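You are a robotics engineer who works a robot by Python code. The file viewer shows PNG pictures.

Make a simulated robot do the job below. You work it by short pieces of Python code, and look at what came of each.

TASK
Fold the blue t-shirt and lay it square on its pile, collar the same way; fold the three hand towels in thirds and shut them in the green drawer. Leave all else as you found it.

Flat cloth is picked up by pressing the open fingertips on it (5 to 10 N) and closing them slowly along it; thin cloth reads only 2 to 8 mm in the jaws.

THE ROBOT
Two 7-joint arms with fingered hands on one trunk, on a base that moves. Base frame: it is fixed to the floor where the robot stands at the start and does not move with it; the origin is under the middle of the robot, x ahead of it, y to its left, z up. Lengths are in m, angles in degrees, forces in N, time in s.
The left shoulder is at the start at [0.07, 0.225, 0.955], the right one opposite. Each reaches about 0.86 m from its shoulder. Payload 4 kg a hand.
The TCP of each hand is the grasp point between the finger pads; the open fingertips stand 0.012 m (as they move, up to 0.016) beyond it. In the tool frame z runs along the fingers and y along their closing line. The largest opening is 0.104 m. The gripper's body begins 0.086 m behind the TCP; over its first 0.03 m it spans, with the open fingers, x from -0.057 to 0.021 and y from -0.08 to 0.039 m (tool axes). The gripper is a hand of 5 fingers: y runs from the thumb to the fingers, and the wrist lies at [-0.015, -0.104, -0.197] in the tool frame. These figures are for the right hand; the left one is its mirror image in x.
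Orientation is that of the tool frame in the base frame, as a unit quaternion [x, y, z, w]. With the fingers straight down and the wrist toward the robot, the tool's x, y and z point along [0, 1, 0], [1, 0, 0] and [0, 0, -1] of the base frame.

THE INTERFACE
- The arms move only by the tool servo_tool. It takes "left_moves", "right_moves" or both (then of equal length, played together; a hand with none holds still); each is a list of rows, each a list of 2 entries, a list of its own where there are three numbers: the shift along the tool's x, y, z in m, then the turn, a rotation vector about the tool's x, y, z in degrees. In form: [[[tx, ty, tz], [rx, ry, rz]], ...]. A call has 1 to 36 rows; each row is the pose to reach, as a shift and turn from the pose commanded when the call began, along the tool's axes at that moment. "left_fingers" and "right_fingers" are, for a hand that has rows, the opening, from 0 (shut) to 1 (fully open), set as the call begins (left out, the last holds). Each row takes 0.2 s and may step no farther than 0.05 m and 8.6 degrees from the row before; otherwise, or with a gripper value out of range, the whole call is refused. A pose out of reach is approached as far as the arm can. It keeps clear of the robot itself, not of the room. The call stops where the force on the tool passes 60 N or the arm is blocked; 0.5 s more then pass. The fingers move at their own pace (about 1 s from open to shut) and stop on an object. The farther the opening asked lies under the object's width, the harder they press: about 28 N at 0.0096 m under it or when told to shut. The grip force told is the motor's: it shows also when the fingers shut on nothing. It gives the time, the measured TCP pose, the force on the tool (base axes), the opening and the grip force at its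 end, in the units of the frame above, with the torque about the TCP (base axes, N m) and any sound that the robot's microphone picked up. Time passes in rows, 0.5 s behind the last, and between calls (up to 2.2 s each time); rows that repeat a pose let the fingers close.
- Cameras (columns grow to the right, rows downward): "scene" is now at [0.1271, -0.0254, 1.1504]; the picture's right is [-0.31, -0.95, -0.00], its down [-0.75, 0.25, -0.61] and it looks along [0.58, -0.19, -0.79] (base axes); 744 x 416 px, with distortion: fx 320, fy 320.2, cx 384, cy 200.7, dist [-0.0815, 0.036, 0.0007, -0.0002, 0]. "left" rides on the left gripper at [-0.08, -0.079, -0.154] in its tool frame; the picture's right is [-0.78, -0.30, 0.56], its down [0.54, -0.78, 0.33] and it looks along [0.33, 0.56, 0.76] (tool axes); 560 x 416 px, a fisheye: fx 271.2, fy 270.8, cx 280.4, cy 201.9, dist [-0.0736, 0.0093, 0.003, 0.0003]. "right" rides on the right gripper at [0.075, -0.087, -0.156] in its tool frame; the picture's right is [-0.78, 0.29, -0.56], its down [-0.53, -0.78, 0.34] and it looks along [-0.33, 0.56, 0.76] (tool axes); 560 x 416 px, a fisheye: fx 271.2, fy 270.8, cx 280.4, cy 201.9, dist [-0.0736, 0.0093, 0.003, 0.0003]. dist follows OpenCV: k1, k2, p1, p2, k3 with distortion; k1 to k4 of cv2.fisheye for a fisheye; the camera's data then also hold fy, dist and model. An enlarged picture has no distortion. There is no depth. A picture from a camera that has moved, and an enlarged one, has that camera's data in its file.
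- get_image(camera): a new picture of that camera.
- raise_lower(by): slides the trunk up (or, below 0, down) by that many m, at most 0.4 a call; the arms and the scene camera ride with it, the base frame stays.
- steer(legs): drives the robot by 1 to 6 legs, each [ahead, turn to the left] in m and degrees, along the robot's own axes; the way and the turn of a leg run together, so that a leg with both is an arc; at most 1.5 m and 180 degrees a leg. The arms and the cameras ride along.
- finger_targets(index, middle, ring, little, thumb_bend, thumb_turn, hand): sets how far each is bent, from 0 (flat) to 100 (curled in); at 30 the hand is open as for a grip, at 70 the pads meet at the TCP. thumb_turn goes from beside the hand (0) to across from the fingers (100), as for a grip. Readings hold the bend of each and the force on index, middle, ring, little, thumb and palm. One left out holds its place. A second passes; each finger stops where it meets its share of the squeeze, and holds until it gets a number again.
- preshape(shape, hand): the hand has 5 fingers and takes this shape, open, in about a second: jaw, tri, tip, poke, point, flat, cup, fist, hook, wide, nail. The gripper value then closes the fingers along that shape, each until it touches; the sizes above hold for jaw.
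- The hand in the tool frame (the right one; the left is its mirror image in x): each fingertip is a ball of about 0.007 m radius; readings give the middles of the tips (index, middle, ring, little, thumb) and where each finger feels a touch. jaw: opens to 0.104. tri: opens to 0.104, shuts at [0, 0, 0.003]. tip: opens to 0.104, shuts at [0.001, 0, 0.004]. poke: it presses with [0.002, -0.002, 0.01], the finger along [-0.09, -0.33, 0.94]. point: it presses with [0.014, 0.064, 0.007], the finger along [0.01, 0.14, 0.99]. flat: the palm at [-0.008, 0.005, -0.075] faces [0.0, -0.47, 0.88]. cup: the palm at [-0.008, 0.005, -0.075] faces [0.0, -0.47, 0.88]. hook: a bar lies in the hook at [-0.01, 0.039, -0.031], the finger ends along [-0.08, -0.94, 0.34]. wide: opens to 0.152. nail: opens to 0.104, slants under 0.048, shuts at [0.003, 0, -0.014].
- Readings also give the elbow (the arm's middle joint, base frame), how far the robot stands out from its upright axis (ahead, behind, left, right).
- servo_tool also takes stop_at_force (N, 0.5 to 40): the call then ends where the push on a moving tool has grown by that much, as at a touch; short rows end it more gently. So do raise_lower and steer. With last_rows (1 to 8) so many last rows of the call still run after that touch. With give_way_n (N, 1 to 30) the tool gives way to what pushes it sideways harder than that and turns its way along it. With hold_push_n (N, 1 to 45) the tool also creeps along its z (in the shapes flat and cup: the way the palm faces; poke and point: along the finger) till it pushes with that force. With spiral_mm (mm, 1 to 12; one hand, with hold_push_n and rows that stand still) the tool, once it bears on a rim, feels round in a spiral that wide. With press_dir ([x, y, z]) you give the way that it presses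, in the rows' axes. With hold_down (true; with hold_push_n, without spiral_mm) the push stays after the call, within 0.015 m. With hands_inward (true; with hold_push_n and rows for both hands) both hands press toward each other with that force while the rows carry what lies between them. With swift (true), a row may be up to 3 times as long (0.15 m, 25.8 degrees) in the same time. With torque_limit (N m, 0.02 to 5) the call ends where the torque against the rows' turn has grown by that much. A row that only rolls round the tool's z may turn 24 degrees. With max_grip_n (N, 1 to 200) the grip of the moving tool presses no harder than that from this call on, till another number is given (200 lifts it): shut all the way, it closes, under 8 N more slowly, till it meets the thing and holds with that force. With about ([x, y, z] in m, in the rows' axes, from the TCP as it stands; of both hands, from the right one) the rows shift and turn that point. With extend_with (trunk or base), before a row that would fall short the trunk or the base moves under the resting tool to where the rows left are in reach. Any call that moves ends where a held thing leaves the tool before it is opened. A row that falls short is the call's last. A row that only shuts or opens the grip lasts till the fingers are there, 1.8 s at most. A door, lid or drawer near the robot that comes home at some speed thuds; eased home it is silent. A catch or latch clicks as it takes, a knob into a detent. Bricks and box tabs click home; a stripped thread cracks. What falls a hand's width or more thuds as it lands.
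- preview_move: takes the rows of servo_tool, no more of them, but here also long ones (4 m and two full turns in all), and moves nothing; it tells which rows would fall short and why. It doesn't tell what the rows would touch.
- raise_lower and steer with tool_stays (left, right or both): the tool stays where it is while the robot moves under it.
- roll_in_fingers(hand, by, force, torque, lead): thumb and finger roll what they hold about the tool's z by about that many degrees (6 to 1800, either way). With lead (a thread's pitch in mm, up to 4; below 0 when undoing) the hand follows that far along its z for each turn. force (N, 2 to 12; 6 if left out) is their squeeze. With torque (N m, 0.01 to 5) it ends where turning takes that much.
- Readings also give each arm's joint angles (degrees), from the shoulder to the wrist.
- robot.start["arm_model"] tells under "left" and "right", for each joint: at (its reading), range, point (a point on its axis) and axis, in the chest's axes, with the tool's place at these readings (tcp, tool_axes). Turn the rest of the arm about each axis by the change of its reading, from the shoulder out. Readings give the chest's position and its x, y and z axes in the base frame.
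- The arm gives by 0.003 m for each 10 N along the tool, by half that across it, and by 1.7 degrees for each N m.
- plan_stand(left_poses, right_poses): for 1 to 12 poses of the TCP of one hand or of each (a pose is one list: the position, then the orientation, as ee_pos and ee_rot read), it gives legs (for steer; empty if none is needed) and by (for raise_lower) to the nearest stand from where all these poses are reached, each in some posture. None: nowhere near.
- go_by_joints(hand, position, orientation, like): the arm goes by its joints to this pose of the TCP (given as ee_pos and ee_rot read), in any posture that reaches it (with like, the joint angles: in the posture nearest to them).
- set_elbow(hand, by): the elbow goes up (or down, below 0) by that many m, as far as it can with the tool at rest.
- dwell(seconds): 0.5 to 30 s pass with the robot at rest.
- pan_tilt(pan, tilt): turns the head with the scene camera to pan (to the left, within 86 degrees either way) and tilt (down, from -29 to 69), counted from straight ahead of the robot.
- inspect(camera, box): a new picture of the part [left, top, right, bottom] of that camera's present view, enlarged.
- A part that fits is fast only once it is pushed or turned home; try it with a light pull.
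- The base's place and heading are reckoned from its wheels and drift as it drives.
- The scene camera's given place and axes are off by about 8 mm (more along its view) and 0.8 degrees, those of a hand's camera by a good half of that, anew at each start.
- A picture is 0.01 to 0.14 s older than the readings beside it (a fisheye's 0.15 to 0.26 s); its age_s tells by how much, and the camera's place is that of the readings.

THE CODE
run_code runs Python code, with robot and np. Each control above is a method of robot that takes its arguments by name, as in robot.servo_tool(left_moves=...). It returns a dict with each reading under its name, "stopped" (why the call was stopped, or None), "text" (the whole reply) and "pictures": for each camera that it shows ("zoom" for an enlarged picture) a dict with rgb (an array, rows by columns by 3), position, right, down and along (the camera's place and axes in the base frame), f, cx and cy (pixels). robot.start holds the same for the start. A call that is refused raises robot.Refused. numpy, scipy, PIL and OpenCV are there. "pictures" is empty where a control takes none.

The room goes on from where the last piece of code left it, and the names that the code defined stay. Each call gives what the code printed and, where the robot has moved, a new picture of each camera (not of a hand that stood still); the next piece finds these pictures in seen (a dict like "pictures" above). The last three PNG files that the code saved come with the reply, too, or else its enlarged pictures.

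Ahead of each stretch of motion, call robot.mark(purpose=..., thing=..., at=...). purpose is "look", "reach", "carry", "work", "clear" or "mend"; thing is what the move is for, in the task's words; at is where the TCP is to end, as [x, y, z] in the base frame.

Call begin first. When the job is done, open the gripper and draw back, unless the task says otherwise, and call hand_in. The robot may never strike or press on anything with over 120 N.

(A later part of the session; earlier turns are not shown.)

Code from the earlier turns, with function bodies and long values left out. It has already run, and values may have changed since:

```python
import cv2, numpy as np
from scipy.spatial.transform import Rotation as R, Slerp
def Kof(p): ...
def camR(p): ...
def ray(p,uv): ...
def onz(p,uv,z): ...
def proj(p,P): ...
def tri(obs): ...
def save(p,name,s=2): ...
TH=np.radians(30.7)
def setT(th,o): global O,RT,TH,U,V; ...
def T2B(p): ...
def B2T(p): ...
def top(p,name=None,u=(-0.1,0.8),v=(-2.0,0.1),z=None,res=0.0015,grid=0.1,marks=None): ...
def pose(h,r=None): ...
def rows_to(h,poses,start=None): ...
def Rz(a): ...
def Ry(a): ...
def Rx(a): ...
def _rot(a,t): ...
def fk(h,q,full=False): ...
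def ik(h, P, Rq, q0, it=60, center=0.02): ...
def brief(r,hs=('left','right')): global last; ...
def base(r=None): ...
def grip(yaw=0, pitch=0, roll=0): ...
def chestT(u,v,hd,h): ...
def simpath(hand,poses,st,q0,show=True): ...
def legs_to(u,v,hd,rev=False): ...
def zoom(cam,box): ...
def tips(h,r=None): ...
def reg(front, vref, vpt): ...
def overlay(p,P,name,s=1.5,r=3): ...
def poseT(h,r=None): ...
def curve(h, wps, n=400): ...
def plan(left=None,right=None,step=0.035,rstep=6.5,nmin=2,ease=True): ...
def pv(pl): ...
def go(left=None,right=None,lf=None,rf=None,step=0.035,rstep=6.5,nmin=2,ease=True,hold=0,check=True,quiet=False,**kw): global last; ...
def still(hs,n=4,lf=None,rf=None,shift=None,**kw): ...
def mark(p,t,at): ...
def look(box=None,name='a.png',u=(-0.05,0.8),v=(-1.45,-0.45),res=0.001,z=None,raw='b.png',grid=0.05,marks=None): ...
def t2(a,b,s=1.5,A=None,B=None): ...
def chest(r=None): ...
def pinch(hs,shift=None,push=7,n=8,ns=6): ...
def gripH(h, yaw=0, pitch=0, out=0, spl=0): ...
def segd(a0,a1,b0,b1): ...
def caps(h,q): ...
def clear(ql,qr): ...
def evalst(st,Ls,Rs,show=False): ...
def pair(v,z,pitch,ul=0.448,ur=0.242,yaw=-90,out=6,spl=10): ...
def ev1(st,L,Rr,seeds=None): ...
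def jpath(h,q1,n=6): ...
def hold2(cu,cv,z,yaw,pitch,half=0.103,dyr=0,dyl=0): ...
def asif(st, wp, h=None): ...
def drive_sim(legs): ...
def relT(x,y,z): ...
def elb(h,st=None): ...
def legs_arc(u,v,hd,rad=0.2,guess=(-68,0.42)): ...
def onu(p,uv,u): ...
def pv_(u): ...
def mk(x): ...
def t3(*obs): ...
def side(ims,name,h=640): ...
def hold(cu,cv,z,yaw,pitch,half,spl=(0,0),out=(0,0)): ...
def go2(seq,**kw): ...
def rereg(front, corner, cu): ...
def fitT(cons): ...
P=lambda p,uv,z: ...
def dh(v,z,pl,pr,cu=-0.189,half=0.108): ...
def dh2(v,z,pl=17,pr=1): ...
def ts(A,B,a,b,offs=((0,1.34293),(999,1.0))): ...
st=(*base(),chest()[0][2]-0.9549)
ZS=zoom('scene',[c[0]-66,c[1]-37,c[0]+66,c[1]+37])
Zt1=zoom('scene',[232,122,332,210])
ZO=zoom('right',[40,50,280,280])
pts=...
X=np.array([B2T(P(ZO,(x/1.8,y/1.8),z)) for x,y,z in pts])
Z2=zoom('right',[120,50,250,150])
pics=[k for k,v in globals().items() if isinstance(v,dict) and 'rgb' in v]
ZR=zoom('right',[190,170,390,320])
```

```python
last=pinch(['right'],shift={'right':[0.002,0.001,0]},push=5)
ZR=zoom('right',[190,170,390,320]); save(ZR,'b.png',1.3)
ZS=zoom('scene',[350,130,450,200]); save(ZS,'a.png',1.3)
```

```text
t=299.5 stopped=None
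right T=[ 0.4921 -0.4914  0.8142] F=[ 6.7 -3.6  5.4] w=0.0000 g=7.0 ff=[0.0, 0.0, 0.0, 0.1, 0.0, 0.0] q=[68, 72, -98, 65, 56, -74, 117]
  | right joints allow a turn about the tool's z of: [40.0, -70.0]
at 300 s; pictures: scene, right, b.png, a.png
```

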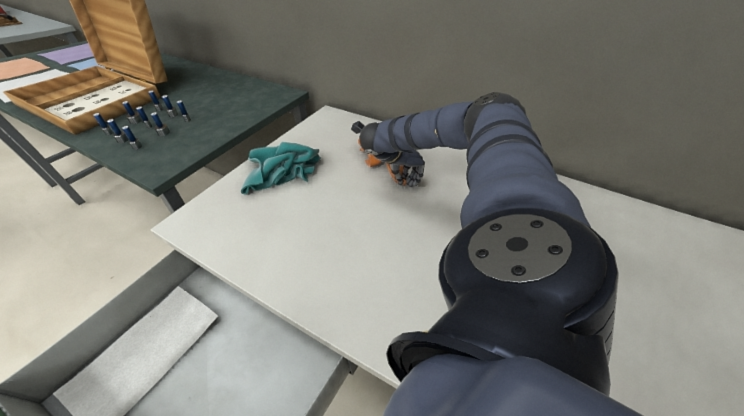

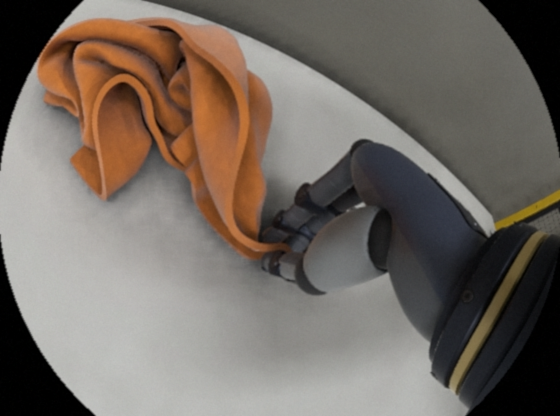

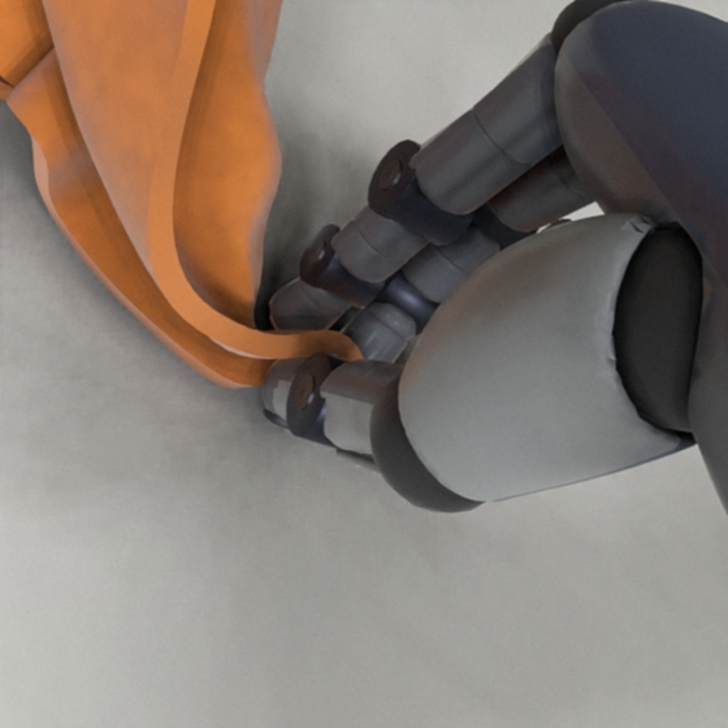

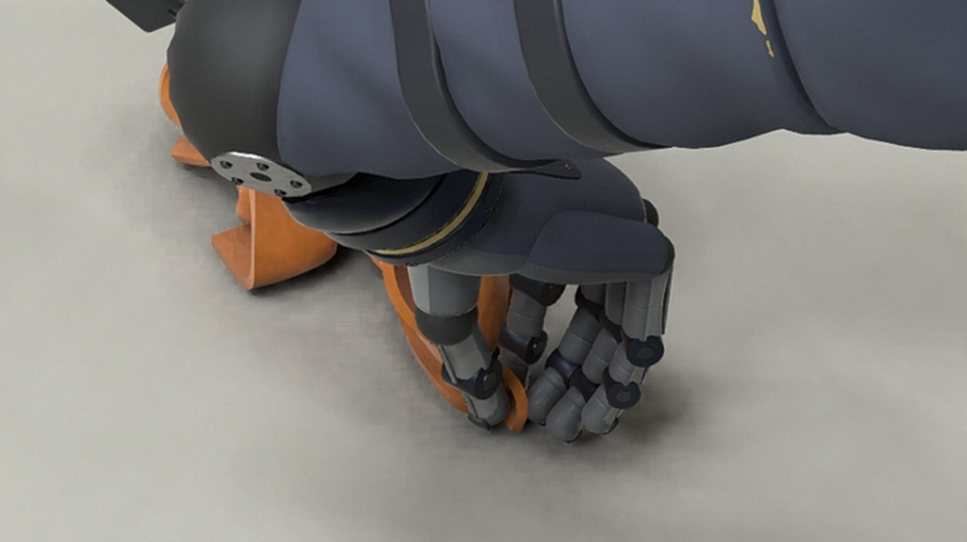

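```python
hd=base()[2]
tgt=relT(0.53,-0.13,1.39)
wp=[([0.485,-0.485,0.90],grip(-15,5)),([0.44,-0.46,1.08],grip(10,18)),([0.28,-0.42,1.28],grip(45,36)),(tgt,grip(hd,50))]
pl=plan(None,wp,0.04,7.5); o=simpath('right',[(B2T(p),q) for p,q in pl['right']],st,last['right_joint angles'],show=False)
for k in range(0,len(o),4): print(o[k][0].round(),round(o[k][1],4))
print(o[-1][0].round(),pv(pl),len(o))
mark('carry','orange hand towel',tgt)
go(None,wp,rf=0,max_grip_n=28,step=0.04,rstep=7.5)
```

```text
[ 65.  74. -90.  69.  52. -77. 115.] 0.0
[ 75.  86. -81.  93.  40. -90.  99.] 0.0
[ 85.  90. -71. 110.  35. -95.  79.] 0.0
[ 96.  85. -63. 122.  37. -98.  64.] 0.0
[119.  74. -76. 126.  45. -96.  65.] 0.0
[127.  57. -81. 125.  49. -90.  72.] 0.0
[126.  44. -81. 122.  45. -86.  77.] ['every row is in reach'] 24
t=304.8 stopped=None
right T=[-0.0778 -0.3535  1.3856] F=[ 0.2 -0.4 -2. ] w=0.0000 g=28.3 ff=[0.0, 0.0, 0.0, 0.0, 0.1, 0.0] q=[113, 42, -67, 123, 40, -93, 70]
  | right joints allow a turn about the tool's z of: [100.0, -230.0]
at 305 s; pictures: scene, right
```

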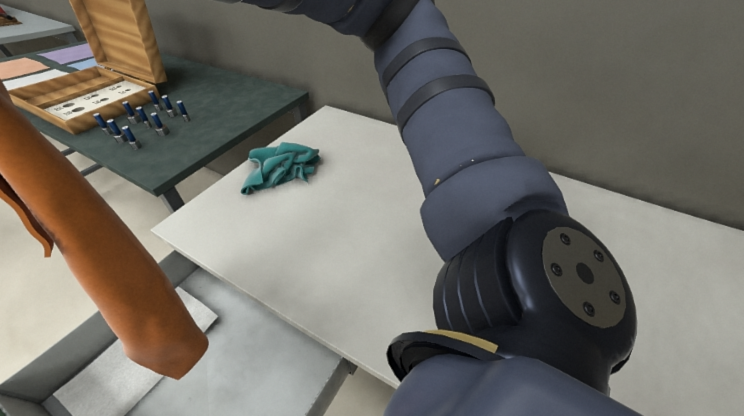

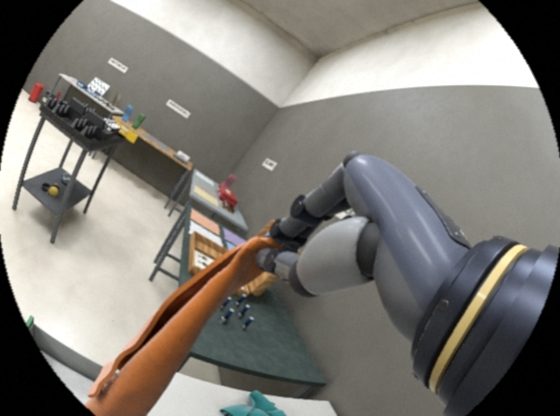

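```python
mark('carry','orange hand towel',[0.298,-1.008,1.39])
r=robot.steer(legs=[[0.0,float(-base()[2])]]); last=r; brief(r,('left','right'))
r=robot.pan_tilt(pan=0,tilt=33); last=r
S=robot.get_image(camera='scene')['pictures']['scene']; save(S,'a.png',1.8); print(base())
L=robot.get_image(camera='left')['pictures']['left']
```

```text
t=309.8 stopped=None
left T=[ 0.2907 -0.7258  0.9586] F=[-0.7  0.7 -2.6] w=0.0139 g=0.0 ff=[0.0, 0.0, 0.1, 0.0, 0.0, 0.0] q=[56, 41, -62, 120, 34, -84, 59]
right T=[ 0.3037 -0.9786  1.386 ] F=[-1.  -0.6 -1.7] w=0.0000 g=27.9 ff=[0.1, 0.0, 0.0, 0.1, 0.1, 0.0] q=[113, 42, -67, 123, 40, -93, 70]
[-0.2332 -0.8796  2.8856]
at 313 s; pictures: scene, right, left, a.png
```

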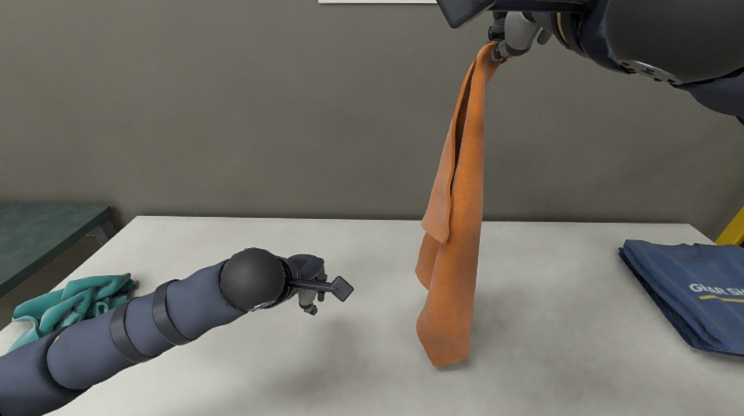

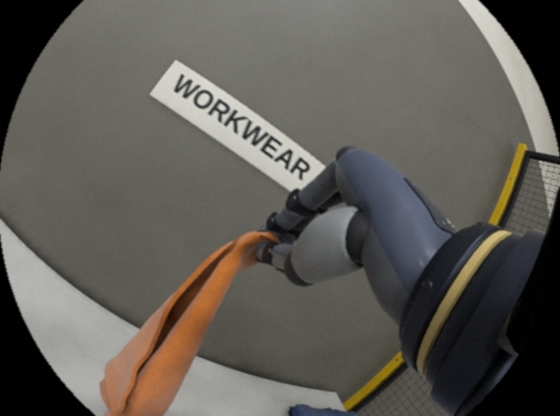

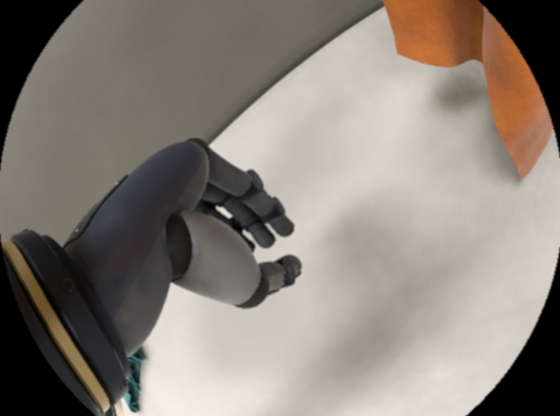

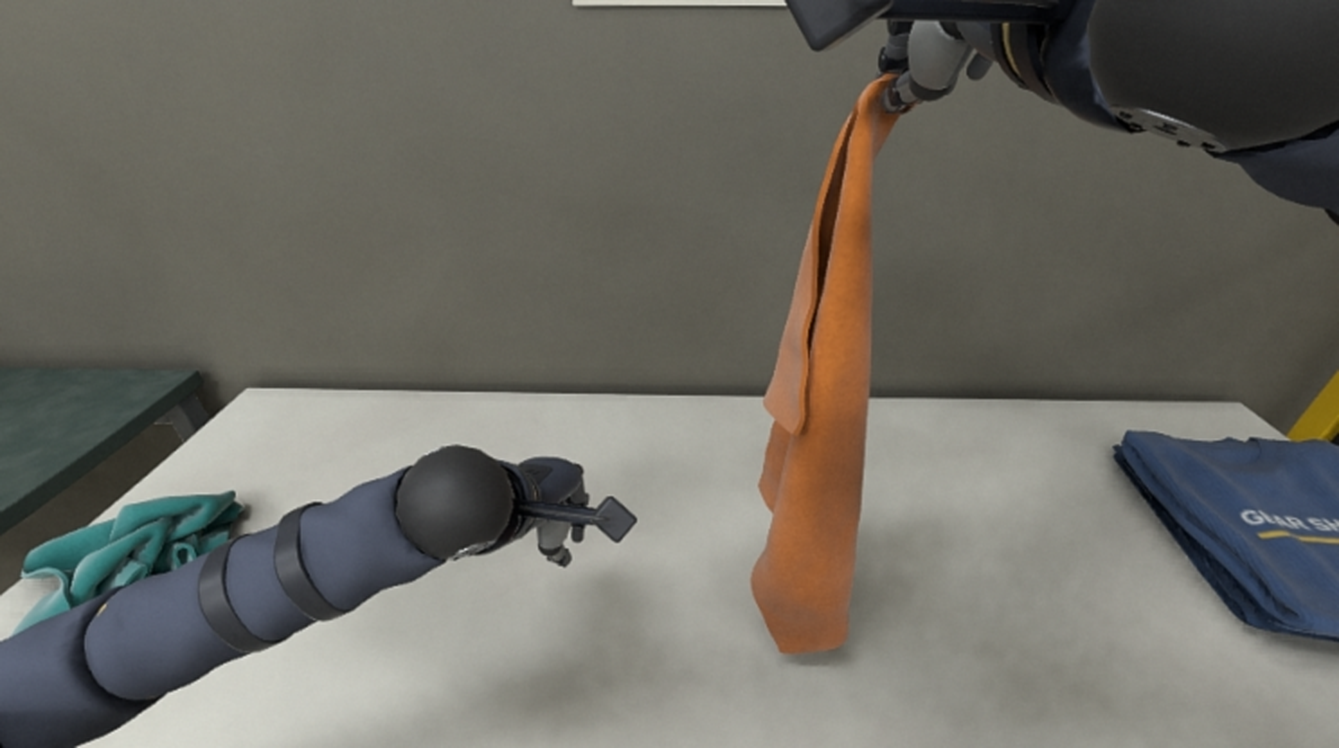

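```python
a=P(S,(247/1.8,388/1.8),0.8);b=P(S,(1240/1.8,403/1.8),0.8); print(B2T(a),B2T(b))
Za=zoom('scene',[110,200,170,240]);Zb=zoom('scene',[660,205,720,245]); print(side([Za,Zb],'c.png',420))
ZS=zoom('scene',[380,140,520,290]); ZR=zoom('right',[70,250,240,415]); print(side([ZS,ZR],'b.png',700))
```

```text
[0.7436 0.0415 0.8   ] [ 0.797  -1.8604  0.8   ]
[(0, 1.0071942446043165), (749, 1.0071942446043165)]
[(0, 1.6786570743405276), (1248, 1.25)]
at 314 s; pictures: c.png, b.png
```

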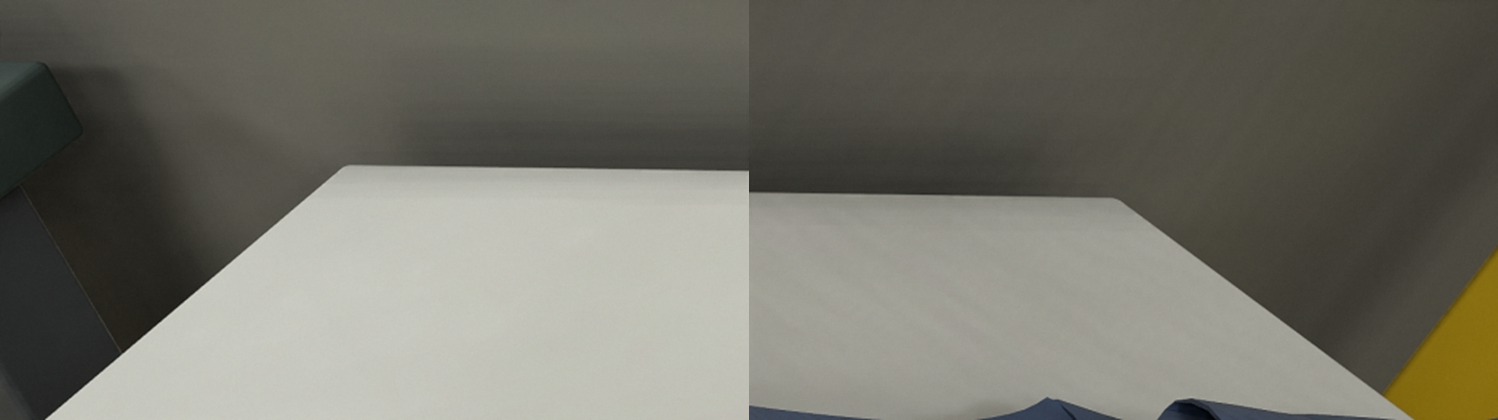

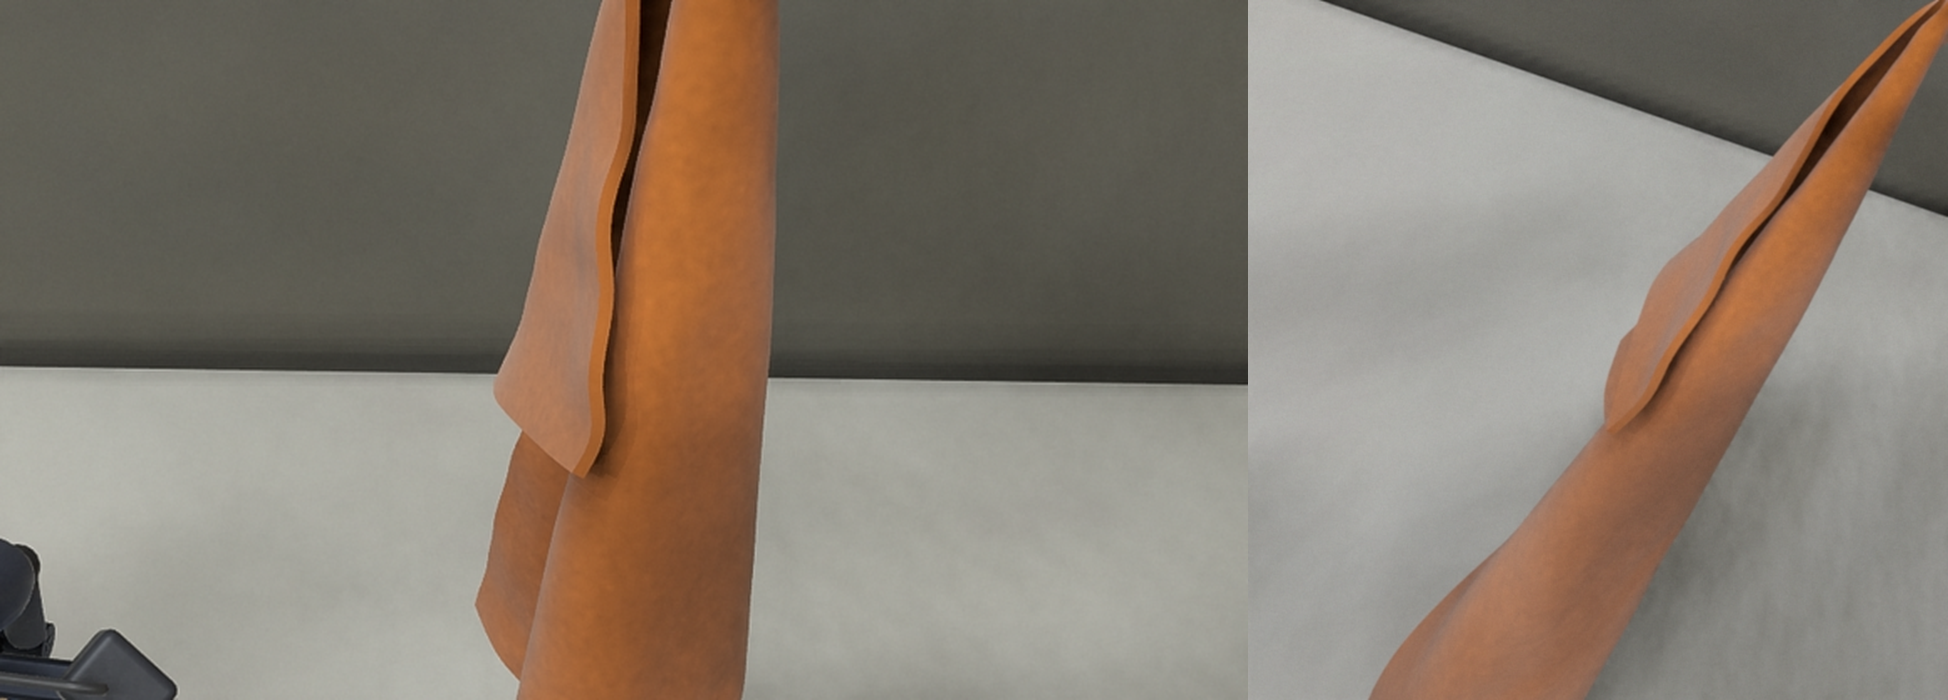

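```python
a=P(Za,(345/1.0072,165/1.0072),0.8);b=P(Zb,((1118-749)/1.0072,198/1.0072),0.8); print(B2T(a),B2T(b))
pa=B2T(a);pb=B2T(b); bb=last['robot x, y, heading']
fitT([(a,0.765,0.0),(b,0.765,-1.9)])
off=((0,1.67866),(1248,1.25))
print('B',ts(ZS,ZR,(580,474),(1612,430),off))
print('A',poseT('right')[0])
for s,r_ in [((597,440),(1645,402)),((606,280),(1735,255)),((628,130),(1812,135))]: print(ts(ZS,ZR,s,r_,off))
print('left bend',ts(ZS,ZR,(495,395),(1622,335),off))
L=robot.get_image(camera='left')['pictures']['left']
print('low corner',t3((S,(780,652),1.8),(L,(522,178),1)), t3((S,(760,485),1.8),(L,(397,53),1)))
```

```text
[0.7425 0.0406 0.8   ] [ 0.7972 -1.8613  0.8   ]
turn 1.65 res [-0.     0.001  0.    -0.001]
base [-0.2368 -0.8905  1.2373]
B (array([ 0.251, -0.958,  1.144]), 0.0029)
A [ 0.2971 -1.0044  1.3861]
(array([ 0.255, -0.963,  1.153]), 0.0035)
(array([ 0.297, -0.967,  1.183]), 0.0026)
(array([ 0.388, -0.984,  1.19 ]), 0.0005)
left bend (array([ 0.276, -0.937,  1.153]), 0.0061)
low corner (array([ 0.2452, -0.9689,  0.8494]), [0.001, 0.001]) (array([ 0.4195, -0.9548,  0.9244]), [0.0019, 0.0019])
at 314 s; pictures: none, as the robot has not moved
```

```python
def shake(az,el=0,roll=0):
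    # left hand, fingers pointing to azimuth az, el>0 downward; thumb on the right; roll>0 turns the palm downward
    z=Rz(az).apply([np.cos(np.radians(el)),0,-np.sin(np.radians(el))]); y=Rz(az).apply([0,1,0]); x=np.cross(y,z)
    return Rz(np.degrees(TH))*R.from_rotvec(z*np.radians(roll))*R.from_matrix(np.c_[x,y,z])
st=(*base(),chest()[0][2]-0.9549)
print(shake(0,0,90).as_matrix().round(2)); print(grip(0,90).as_matrix().round(2))
Bc=np.array([0.265,-0.958,1.135])
for dB in ([0,0,0],[0.08,0.06,0]):
  for az in (-40,-20,0,20):
    for el in (0,30):
        Rq=shake(az,el); zt=RT.T@Rq.apply([0,0,1])
        pl=plan([(Bc+dB-0.09*zt,Rq),(Bc+dB,Rq)],None)
        o=simpath('left',[(B2T(p),q) for p,q in pl['left']],st,last['left_joint angles'],show=False)
        print(dB,az,el,o[-1][0].round(),round(max(x[1] for x in o),3),np.round(clear(o[-1][0],np.array(last['right_joint angles'])),3),pv(pl)[0][:90])
```

```text
[[-0.47 -0.    0.88]
 [ 0.88  0.    0.47]
 [-0.    1.    0.  ]]
[[-0.47  0.    0.88]
 [ 0.88  0.    0.47]
 [-0.    1.   -0.  ]]
[0, 0, 0] -40 0 [ 18.  -7. -53. 123. -51. -71. 128.] 0.048 [0.158 0.121] left hand would fall short: row 7, 8, 9, 10, 11, 12, 13, 14, 15, 16, 17, 18 (row 7: joint 
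[0, 0, 0] -40 30 [  84.    8.  -83.  121.   21. -114.  162.] 0.01 [0.09  0.126] left hand would fall short: row 13, 14 (row 13: joint 6, 7 at its end (1 is at the shoulde
[0, 0, 0] -20 0 [ 23. -15. -60. 110. -71. -89. 137.] 0.034 [0.14  0.119] left hand would fall short: row 6, 7, 8, 9, 10, 11, 12, 13, 14, 15, 16, 17, 18 (row 6: joi
[0, 0, 0] -20 30 [  94.    4.  -88.  110.   33. -114.  171.] 0.055 [0.074 0.147] left hand would fall short: row 11, 12, 13, 14, 15, 16, 17, 18 (row 11: joint 6, 7 at its 
[0, 0, 0] 0 0 [  34.  -22.  -65.   92.  -78. -111.  144.] 0.07 [0.116 0.141] left hand would fall short: row 14, 15, 16, 17, 18, 19, 20, 21, 22, 23 (row 14: the arm wo
[0, 0, 0] 0 30 [ 169.  -22. -135.  100.  130.  -60.  171.] 0.074 [-0.006 -0.009] left hand would fall short: row 11, 12, 13, 14, 15, 16, 17, 18, 19, 20, 21 (row 11: joint 
[0, 0, 0] 20 0 [  33.  -22.  -62.   86.  -88. -114.  146.] 0.156 [0.146 0.147] left hand would fall short: row 10, 11, 12, 13, 14, 15, 16, 17, 18, 19, 20, 21, 22, 23, 24
[0, 0, 0] 20 30 [ 121.  -22. -114.   60.   87. -114.  171.] 0.087 [0.005 0.147] left hand would fall short: row 12, 13, 14, 15, 16, 17, 18, 19, 20, 21, 22, 23 (row 12: jo
[0.08, 0.06, 0] -40 0 [ 22.  -3. -37. 118. -37. -60. 123.] 0.0 [0.174 0.147] every row is in reach
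[0.08, 0.06, 0] -40 30 [  53.    8.  -51.  116.   -5. -102.  120.] 0.0 [0.109 0.147] every row is in reach
[0.08, 0.06, 0] -20 0 [ 27.  -9. -47. 109. -61. -79. 137.] 0.0 [0.161 0.147] every row is in reach
[0.08, 0.06, 0] -20 30 [  92.   10.  -89.  107.   28. -114.  171.] 0.025 [0.079 0.147] left hand would fall short: row 14, 15, 16, 17 (row 14: joint 6, 7 at its end (1 is at the
[0.08, 0.06, 0] 0 0 [ 34. -18. -50.  92. -75. -97. 144.] 0.0 [0.143 0.147] every row is in reach
[0.08, 0.06, 0] 0 30 [  97.    1.  -92.   87.   38. -114.  171.] 0.065 [0.037 0.147] left hand would fall short: row 14, 15, 16, 17, 18, 19, 20, 21 (row 14: joint 6, 7 at its 
[0.08, 0.06, 0] 20 0 [  44.  -22.  -53.   74.  -78. -114.  152.] 0.078 [0.131 0.147] left hand would fall short: row 15, 16, 17, 18, 19, 20, 21, 22, 23, 24 (row 15: the arm wo
[0.08, 0.06, 0] 20 30 [ 109.  -22. -114.   46.   70. -114.  171.] 0.076 [0.037 0.147] left hand would fall short: row 14, 15, 16, 17, 18, 19, 20, 21, 22, 23 (row 14: joint 6, 7
at 314 s; pictures: scene
```

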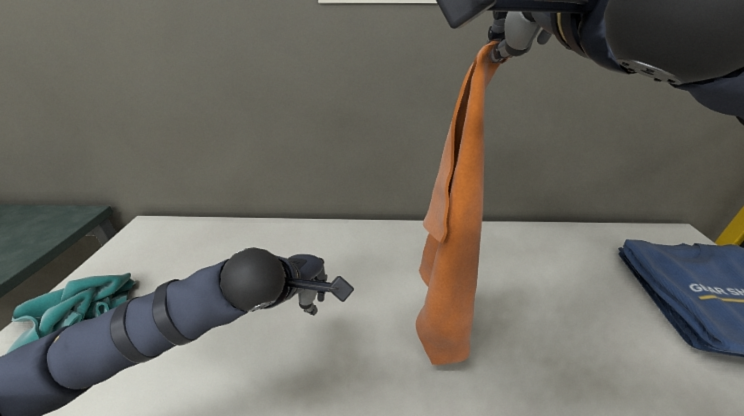

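```python
for yw in (-20,-35):
  for az in (-15,0):
    A_=np.array([0.42,-0.885,1.39]); Bp=A_+Rz(yw).apply([-0.035,0.046,-0.255])
    Rq=shake(az,0); zt=RT.T@Rq.apply([0,0,1])
    pl=plan([(Bp-0.09*zt,Rq),(Bp,Rq)],[(A_,grip(yw,50)),(A_,grip(yw,50))])
    o=simpath('left',[(B2T(p),q) for p,q in pl['left']],st,last['left_joint angles'],show=False)
    o2=simpath('right',[(B2T(p),q) for p,q in pl['right']],st,last['right_joint angles'],show=False)
    c,rc=chestT(*st); el=B2T(rc.apply(fk('left',o[-1][0],True)[2][3])+c)
    print(yw,az,Bp.round(3),o[-1][0].round(),o2[-1][0].round(),round(max(x[1] for x in o+o2),3),np.round(clear(o[-1][0],o2[-1][0]),3),'elbow',el.round(2),pv(pl))
```

```text
-20 -15 [ 0.403 -0.83   1.135] [ 30.  -7. -36. 104. -58. -73. 137.] [126.   5. -96.  77.  38. -94.  85.] 0.0 [0.141 0.198] elbow [ 0.01 -0.71  0.93] ['every row is in reach']
-20 0 [ 0.403 -0.83   1.135] [ 36. -12. -41.  92. -70. -87. 144.] [126.   5. -96.  77.  38. -94.  85.] 0.0 [0.143 0.199] elbow [ 0.03 -0.74  0.96] ['every row is in reach']
-35 -15 [ 0.418 -0.827  1.135] [ 31.  -7. -35. 101. -57. -71. 137.] [ 129.   -7. -105.   61.   45. -101.   87.] 0.0 [0.142 0.17 ] elbow [ 0.01 -0.71  0.94] ['every row is in reach']
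-35 0 [ 0.418 -0.827  1.135] [ 37. -12. -40.  90. -68. -86. 146.] [ 129.   -7. -105.   61.   45. -101.   87.] 0.0 [0.15 0.17] elbow [ 0.04 -0.74  0.96] ['every row is in reach']
at 314 s; pictures: scene
```

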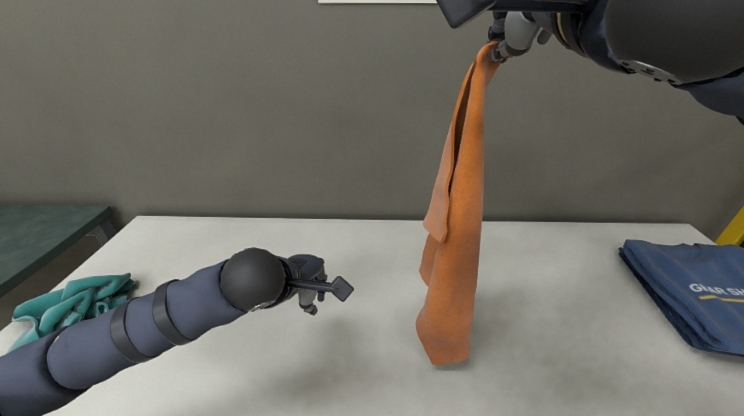

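```python
yw=-28; A_=np.array([0.42,-0.89,1.39]); Bp=A_+Rz(yw).apply([-0.035,0.046,-0.255])
Rq=shake(-8,0); zt=RT.T@Rq.apply([0,0,1])
mark('reach','orange hand towel',Bp)
go([(Bp-0.10*zt+[0,0.005,0.008],Rq)],[(A_,grip(yw,50))],lf=0.45,rstep=7.5)
S=robot.get_image(camera='scene')['pictures']['scene']; L=robot.get_image(camera='left')['pictures']['left']
c=proj(S,T2B([Bp]))[0]; ZS=zoom('scene',[c[0]-60,c[1]-45,c[0]+60,c[1]+45])
c=proj(L,T2B([Bp]))[0]; ZL=zoom('left',[c[0]-90,c[1]-90,c[0]+90,c[1]+90])
off=side([ZS,ZL],'b.png',640);print(off)
```

```text
t=318.7 stopped=None
left T=[ 0.3116 -0.8143  1.1433] F=[-0.8 -2.1 -2.5] w=0.0463 g=0.0 ff=[0.1, 0.0, 0.1, 0.1, 0.0, 0.0] q=[38, 5, -57, 118, -57, -104, 141]
right T=[ 0.4193 -0.8911  1.3901] F=[-1.6 -0.9 -0.8] w=0.0000 g=28.0 ff=[0.0, 0.0, 0.0, 0.0, 0.1, 0.1] q=[116, 1, -83, 72, 23, -105, 76]
  | left joints allow a turn about the tool's z of: [300.0, -40.0] | right joints allow a turn about the tool's z of: [40.0, -130.0]
[(0, 1.5347721822541966), (1141, 1.1428571428571428)]
at 320 s; pictures: scene, right, left, b.png
```

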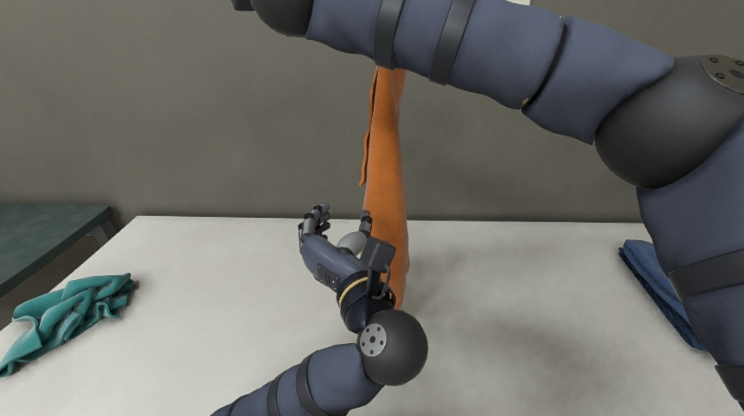

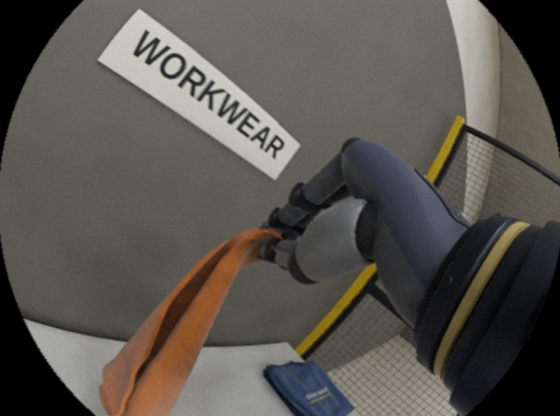

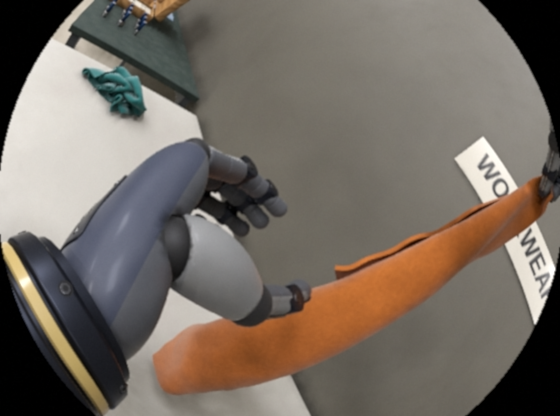

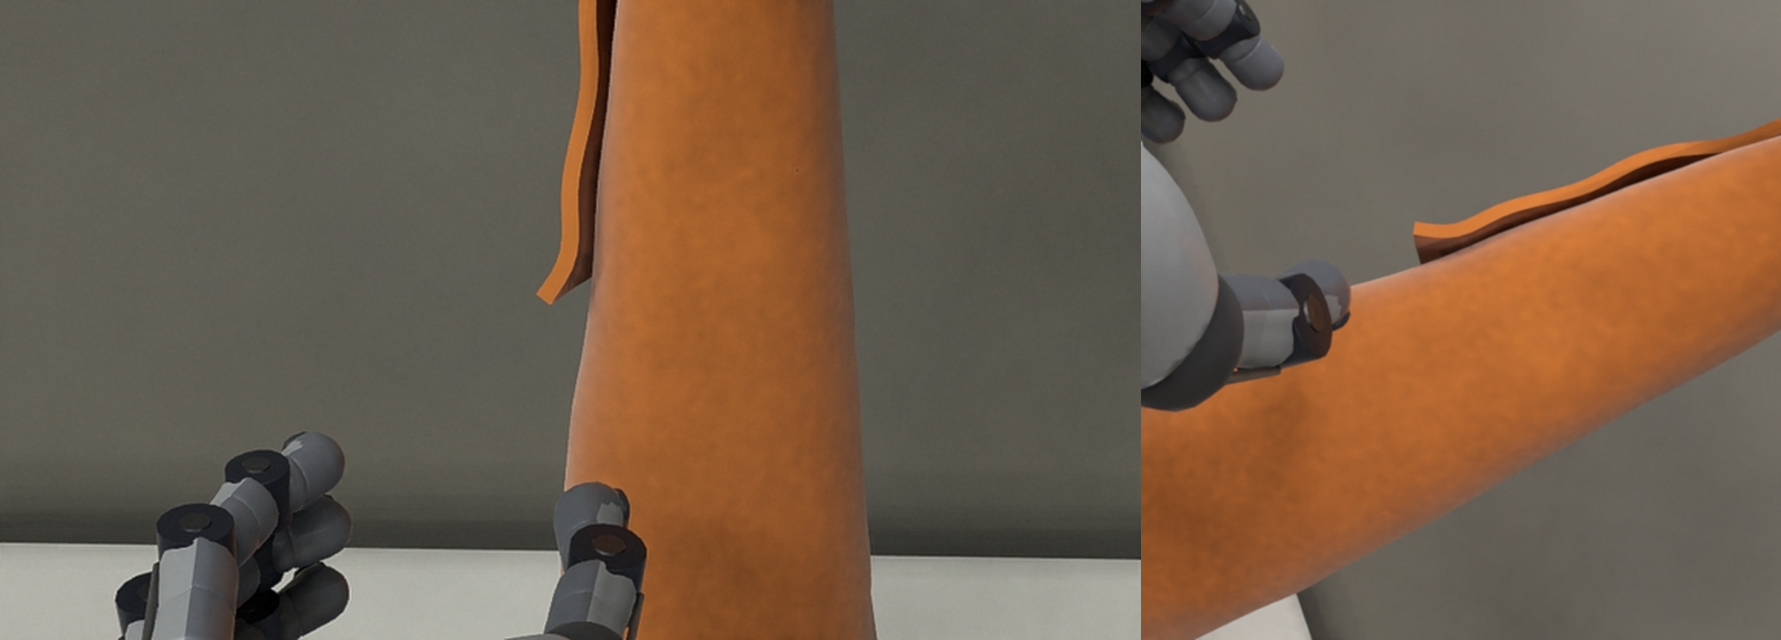

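```python
print('B',ts(ZS,ZL,(544,299),(1415,229),off))
print('kink',ts(ZS,ZL,(569,258),(1462,229),off))
print('thumb',ts(ZS,ZL,(592,519),(1314,296),off), B2T(tips('left')).round(3))
print('index',ts(ZS,ZL,(313,464),(1256,63),off))
c=proj(S,T2B([Bp]))[0]; ZS=zoom('scene',[c[0]-60,c[1]-45,c[0]+60,c[1]+45])
c=proj(L,T2B([Bp]))[0]; ZL=zoom('left',[c[0]-90,c[1]-90,c[0]+90,c[1]+90])
ZR=zoom('right',[70,300,190,415])
off=side([ZS,ZL,ZR],'b.png',560);print(off)
```

```text
B (array([ 0.417, -0.825,  1.139]), 0.0014)
kink (array([ 0.404, -0.834,  1.158]), 0.0019)
thumb (array([ 0.326, -0.843,  1.134]), 0.0004) [[ 0.32  -0.784  1.149]
 [ 0.321 -0.784  1.132]
 [ 0.317 -0.784  1.116]
 [ 0.304 -0.78   1.1  ]
 [ 0.311 -0.847  1.144]]
index (array([ 0.321, -0.781,  1.15 ]), 0.0017)
[(0, 1.3429256594724222), (999, 1.0), (1559, 1.0)]
at 321 s; pictures: none, as the robot has not moved
```

```python
off=side([ZS,ZL],'b.png',640);print(off); save(ZR,'a.png',1.3)
```

```text
[(0, 1.5347721822541966), (1141, 1.1428571428571428)]
at 321 s; pictures: b.png, a.png
```

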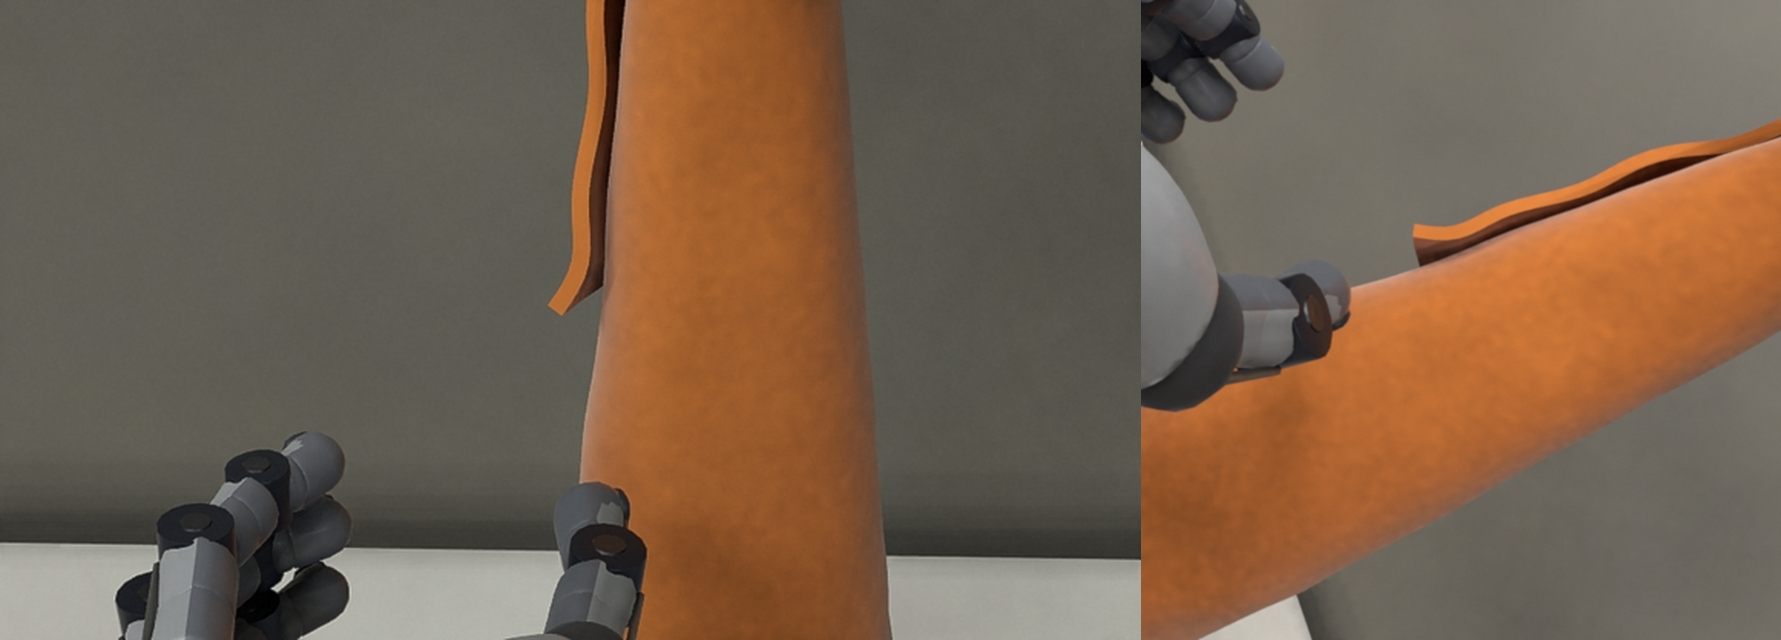

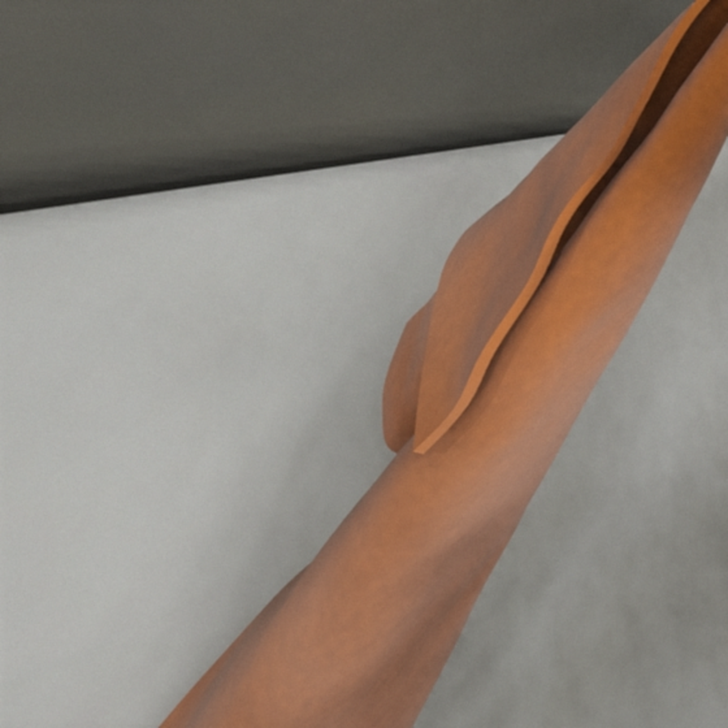

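```python
print(t3((ZS,(555,310),off[0][1]),(ZL,(1414-1141,232),off[1][1]),(ZR,(420,452),1.3)))
print(t3((ZL,(1414-1141,232),off[1][1]),(ZR,(420,452),1.3)))
print(t3((ZS,(555,310),off[0][1]),(ZR,(420,452),1.3)))
print('kink',t3((ZS,(580,268),off[0][1]),(ZL,(1460-1141,232),off[1][1]),(ZR,(458,412),1.3)))
for z in (1.12,1.13,1.14,1.15): print(z,B2T(P(ZR,(436/1.3,290/1.3),z)).round(3))
```

```text
(array([ 0.3911, -0.8315,  1.1491]), [0.0027, 0.0023, 0.0025])
(array([ 0.3914, -0.8329,  1.1474]), [0.0018, 0.0018])
(array([ 0.3895, -0.8311,  1.1528]), [0.0018, 0.0018])
kink (array([ 0.3925, -0.8376,  1.1615]), [0.0018, 0.0011, 0.0015])
1.12 [ 0.454 -0.842  1.12 ]
1.13 [ 0.449 -0.839  1.13 ]
1.14 [ 0.444 -0.836  1.14 ]
1.15 [ 0.439 -0.832  1.15 ]
at 321 s; pictures: none, as the robot has not moved
```

```python
p0=poseT('left')[0]
go([(p0+[0.06,0.002,-0.002],Rq),(p0+[0.095,0.002,0.002],Rq),(p0+[0.106,0.002,0.012],Rq)],None,step=0.018)
S=robot.get_image(camera='scene')['pictures']['scene']; L=robot.get_image(camera='left')['pictures']['left']
Bp=np.array([0.41,-0.83,1.15])
c=proj(S,T2B([Bp]))[0]; ZS=zoom('scene',[c[0]-50,c[1]-35,c[0]+50,c[1]+35])
c=proj(L,T2B([Bp]))[0]; ZL=zoom('left',[c[0]-80,c[1]-80,c[0]+80,c[1]+80])
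ZR=zoom('right',[60,300,180,415])
off=side([ZS,ZL],'b.png',600); save(ZR,'a.png',1.3); print(B2T(tips('left')).round(3))
```

```text
t=323.1 stopped=None
left T=[ 0.4179 -0.8119  1.1545] F=[-0.1 -1.7 -2.3] w=0.0463 g=0.0 ff=[0.0, 0.0, 0.0, 0.0, 0.0, 0.0] q=[46, 3, -50, 98, -49, -92, 148]
  | left joints allow a turn about the tool's z of: [220.0, -60.0]
[[ 0.426 -0.782  1.16 ]
 [ 0.427 -0.782  1.143]
 [ 0.423 -0.782  1.127]
 [ 0.41  -0.778  1.111]
 [ 0.417 -0.845  1.155]]
at 324 s; pictures: scene, left, b.png, a.png
```

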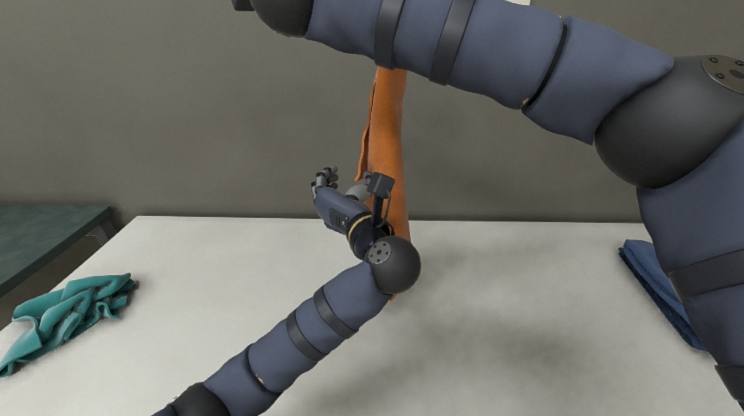

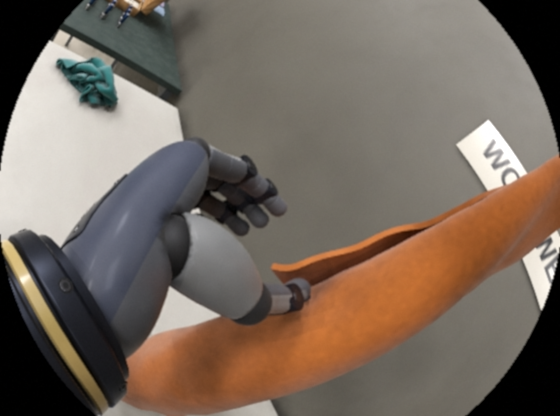

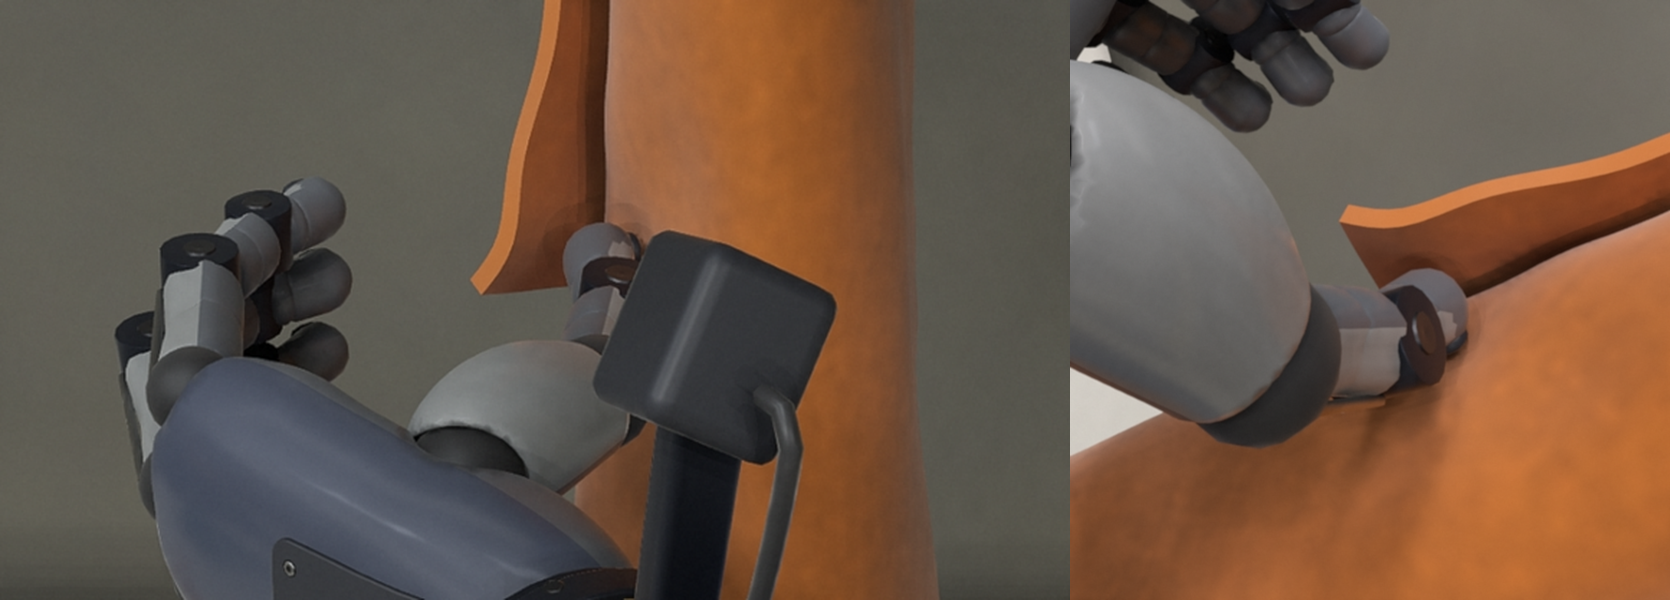

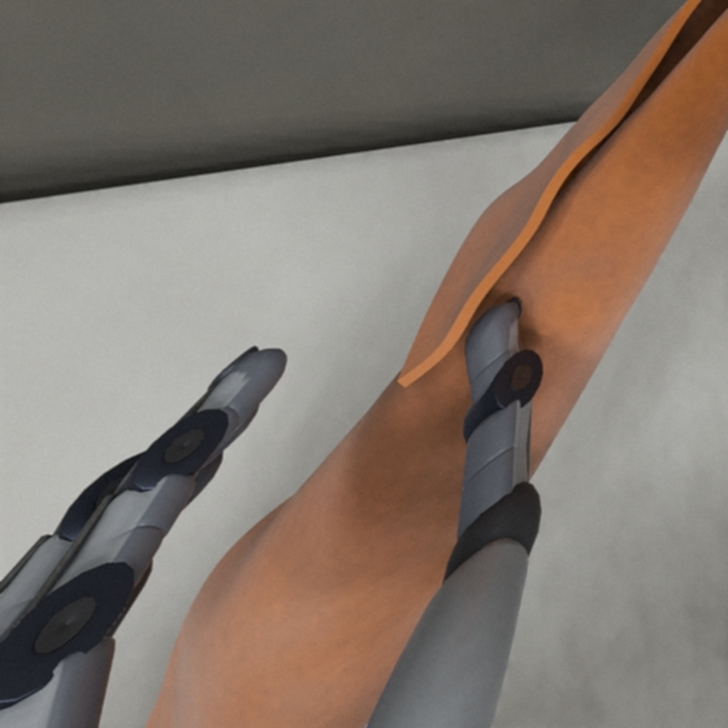

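```python
print(off)
print('B',t3((ZS,(478,287),off[0][1]),(ZL,(1345-off[1][0],214),off[1][1]),(ZR,(405,381),1.3)))
print('thumb',t3((ZS,(598,255),off[0][1]),(ZL,(1425-off[1][0],310),off[1][1]),(ZR,(495,332),1.3)))
print('index',t3((ZS,(313,210),off[0][1]),(ZL,(1358-off[1][0],38),off[1][1]),(ZR,(260,372),1.3)))
```

```text
[(0, 1.4388489208633093), (1070, 1.0714285714285714)]
B (array([ 0.4085, -0.8201,  1.1534]), [0.004, 0.0036, 0.004])
thumb (array([ 0.41  , -0.8438,  1.1603]), [0.0028, 0.0029, 0.0022])
index (array([ 0.4204, -0.7832,  1.1657]), [0.0023, 0.003, 0.004])
at 324 s; pictures: none, as the robot has not moved
```

```python
p0=poseT('left')[0]
go([(p0+[0.017,0.003,0.009],Rq)],None,step=0.01,quiet=True)
ZR0=zoom('right',[60,300,180,415])
p0=poseT('left')[0]
go([(p0+[0.004,-0.010,0.001],Rq)],None,lf=0,nmin=3,hold=2,max_grip_n=28)
ZL=zoom('left',[200,170,360,330]); ZR=zoom('right',[60,300,180,415])
side([ZR0,ZR,ZL],'b.png',560);
```

```text
t=329.1 stopped=None
left T=[ 0.4387 -0.8188  1.1652] F=[ 0.8 -0.8 -3. ] w=0.0121 g=0.1 ff=[0.0, 0.0, 0.1, 0.0, 0.0, 0.0] q=[49, 1, -49, 94, -48, -90, 148]
  | left joints allow a turn about the tool's z of: [220.0, -60.0]
at 330 s; pictures: scene, left, b.png
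```

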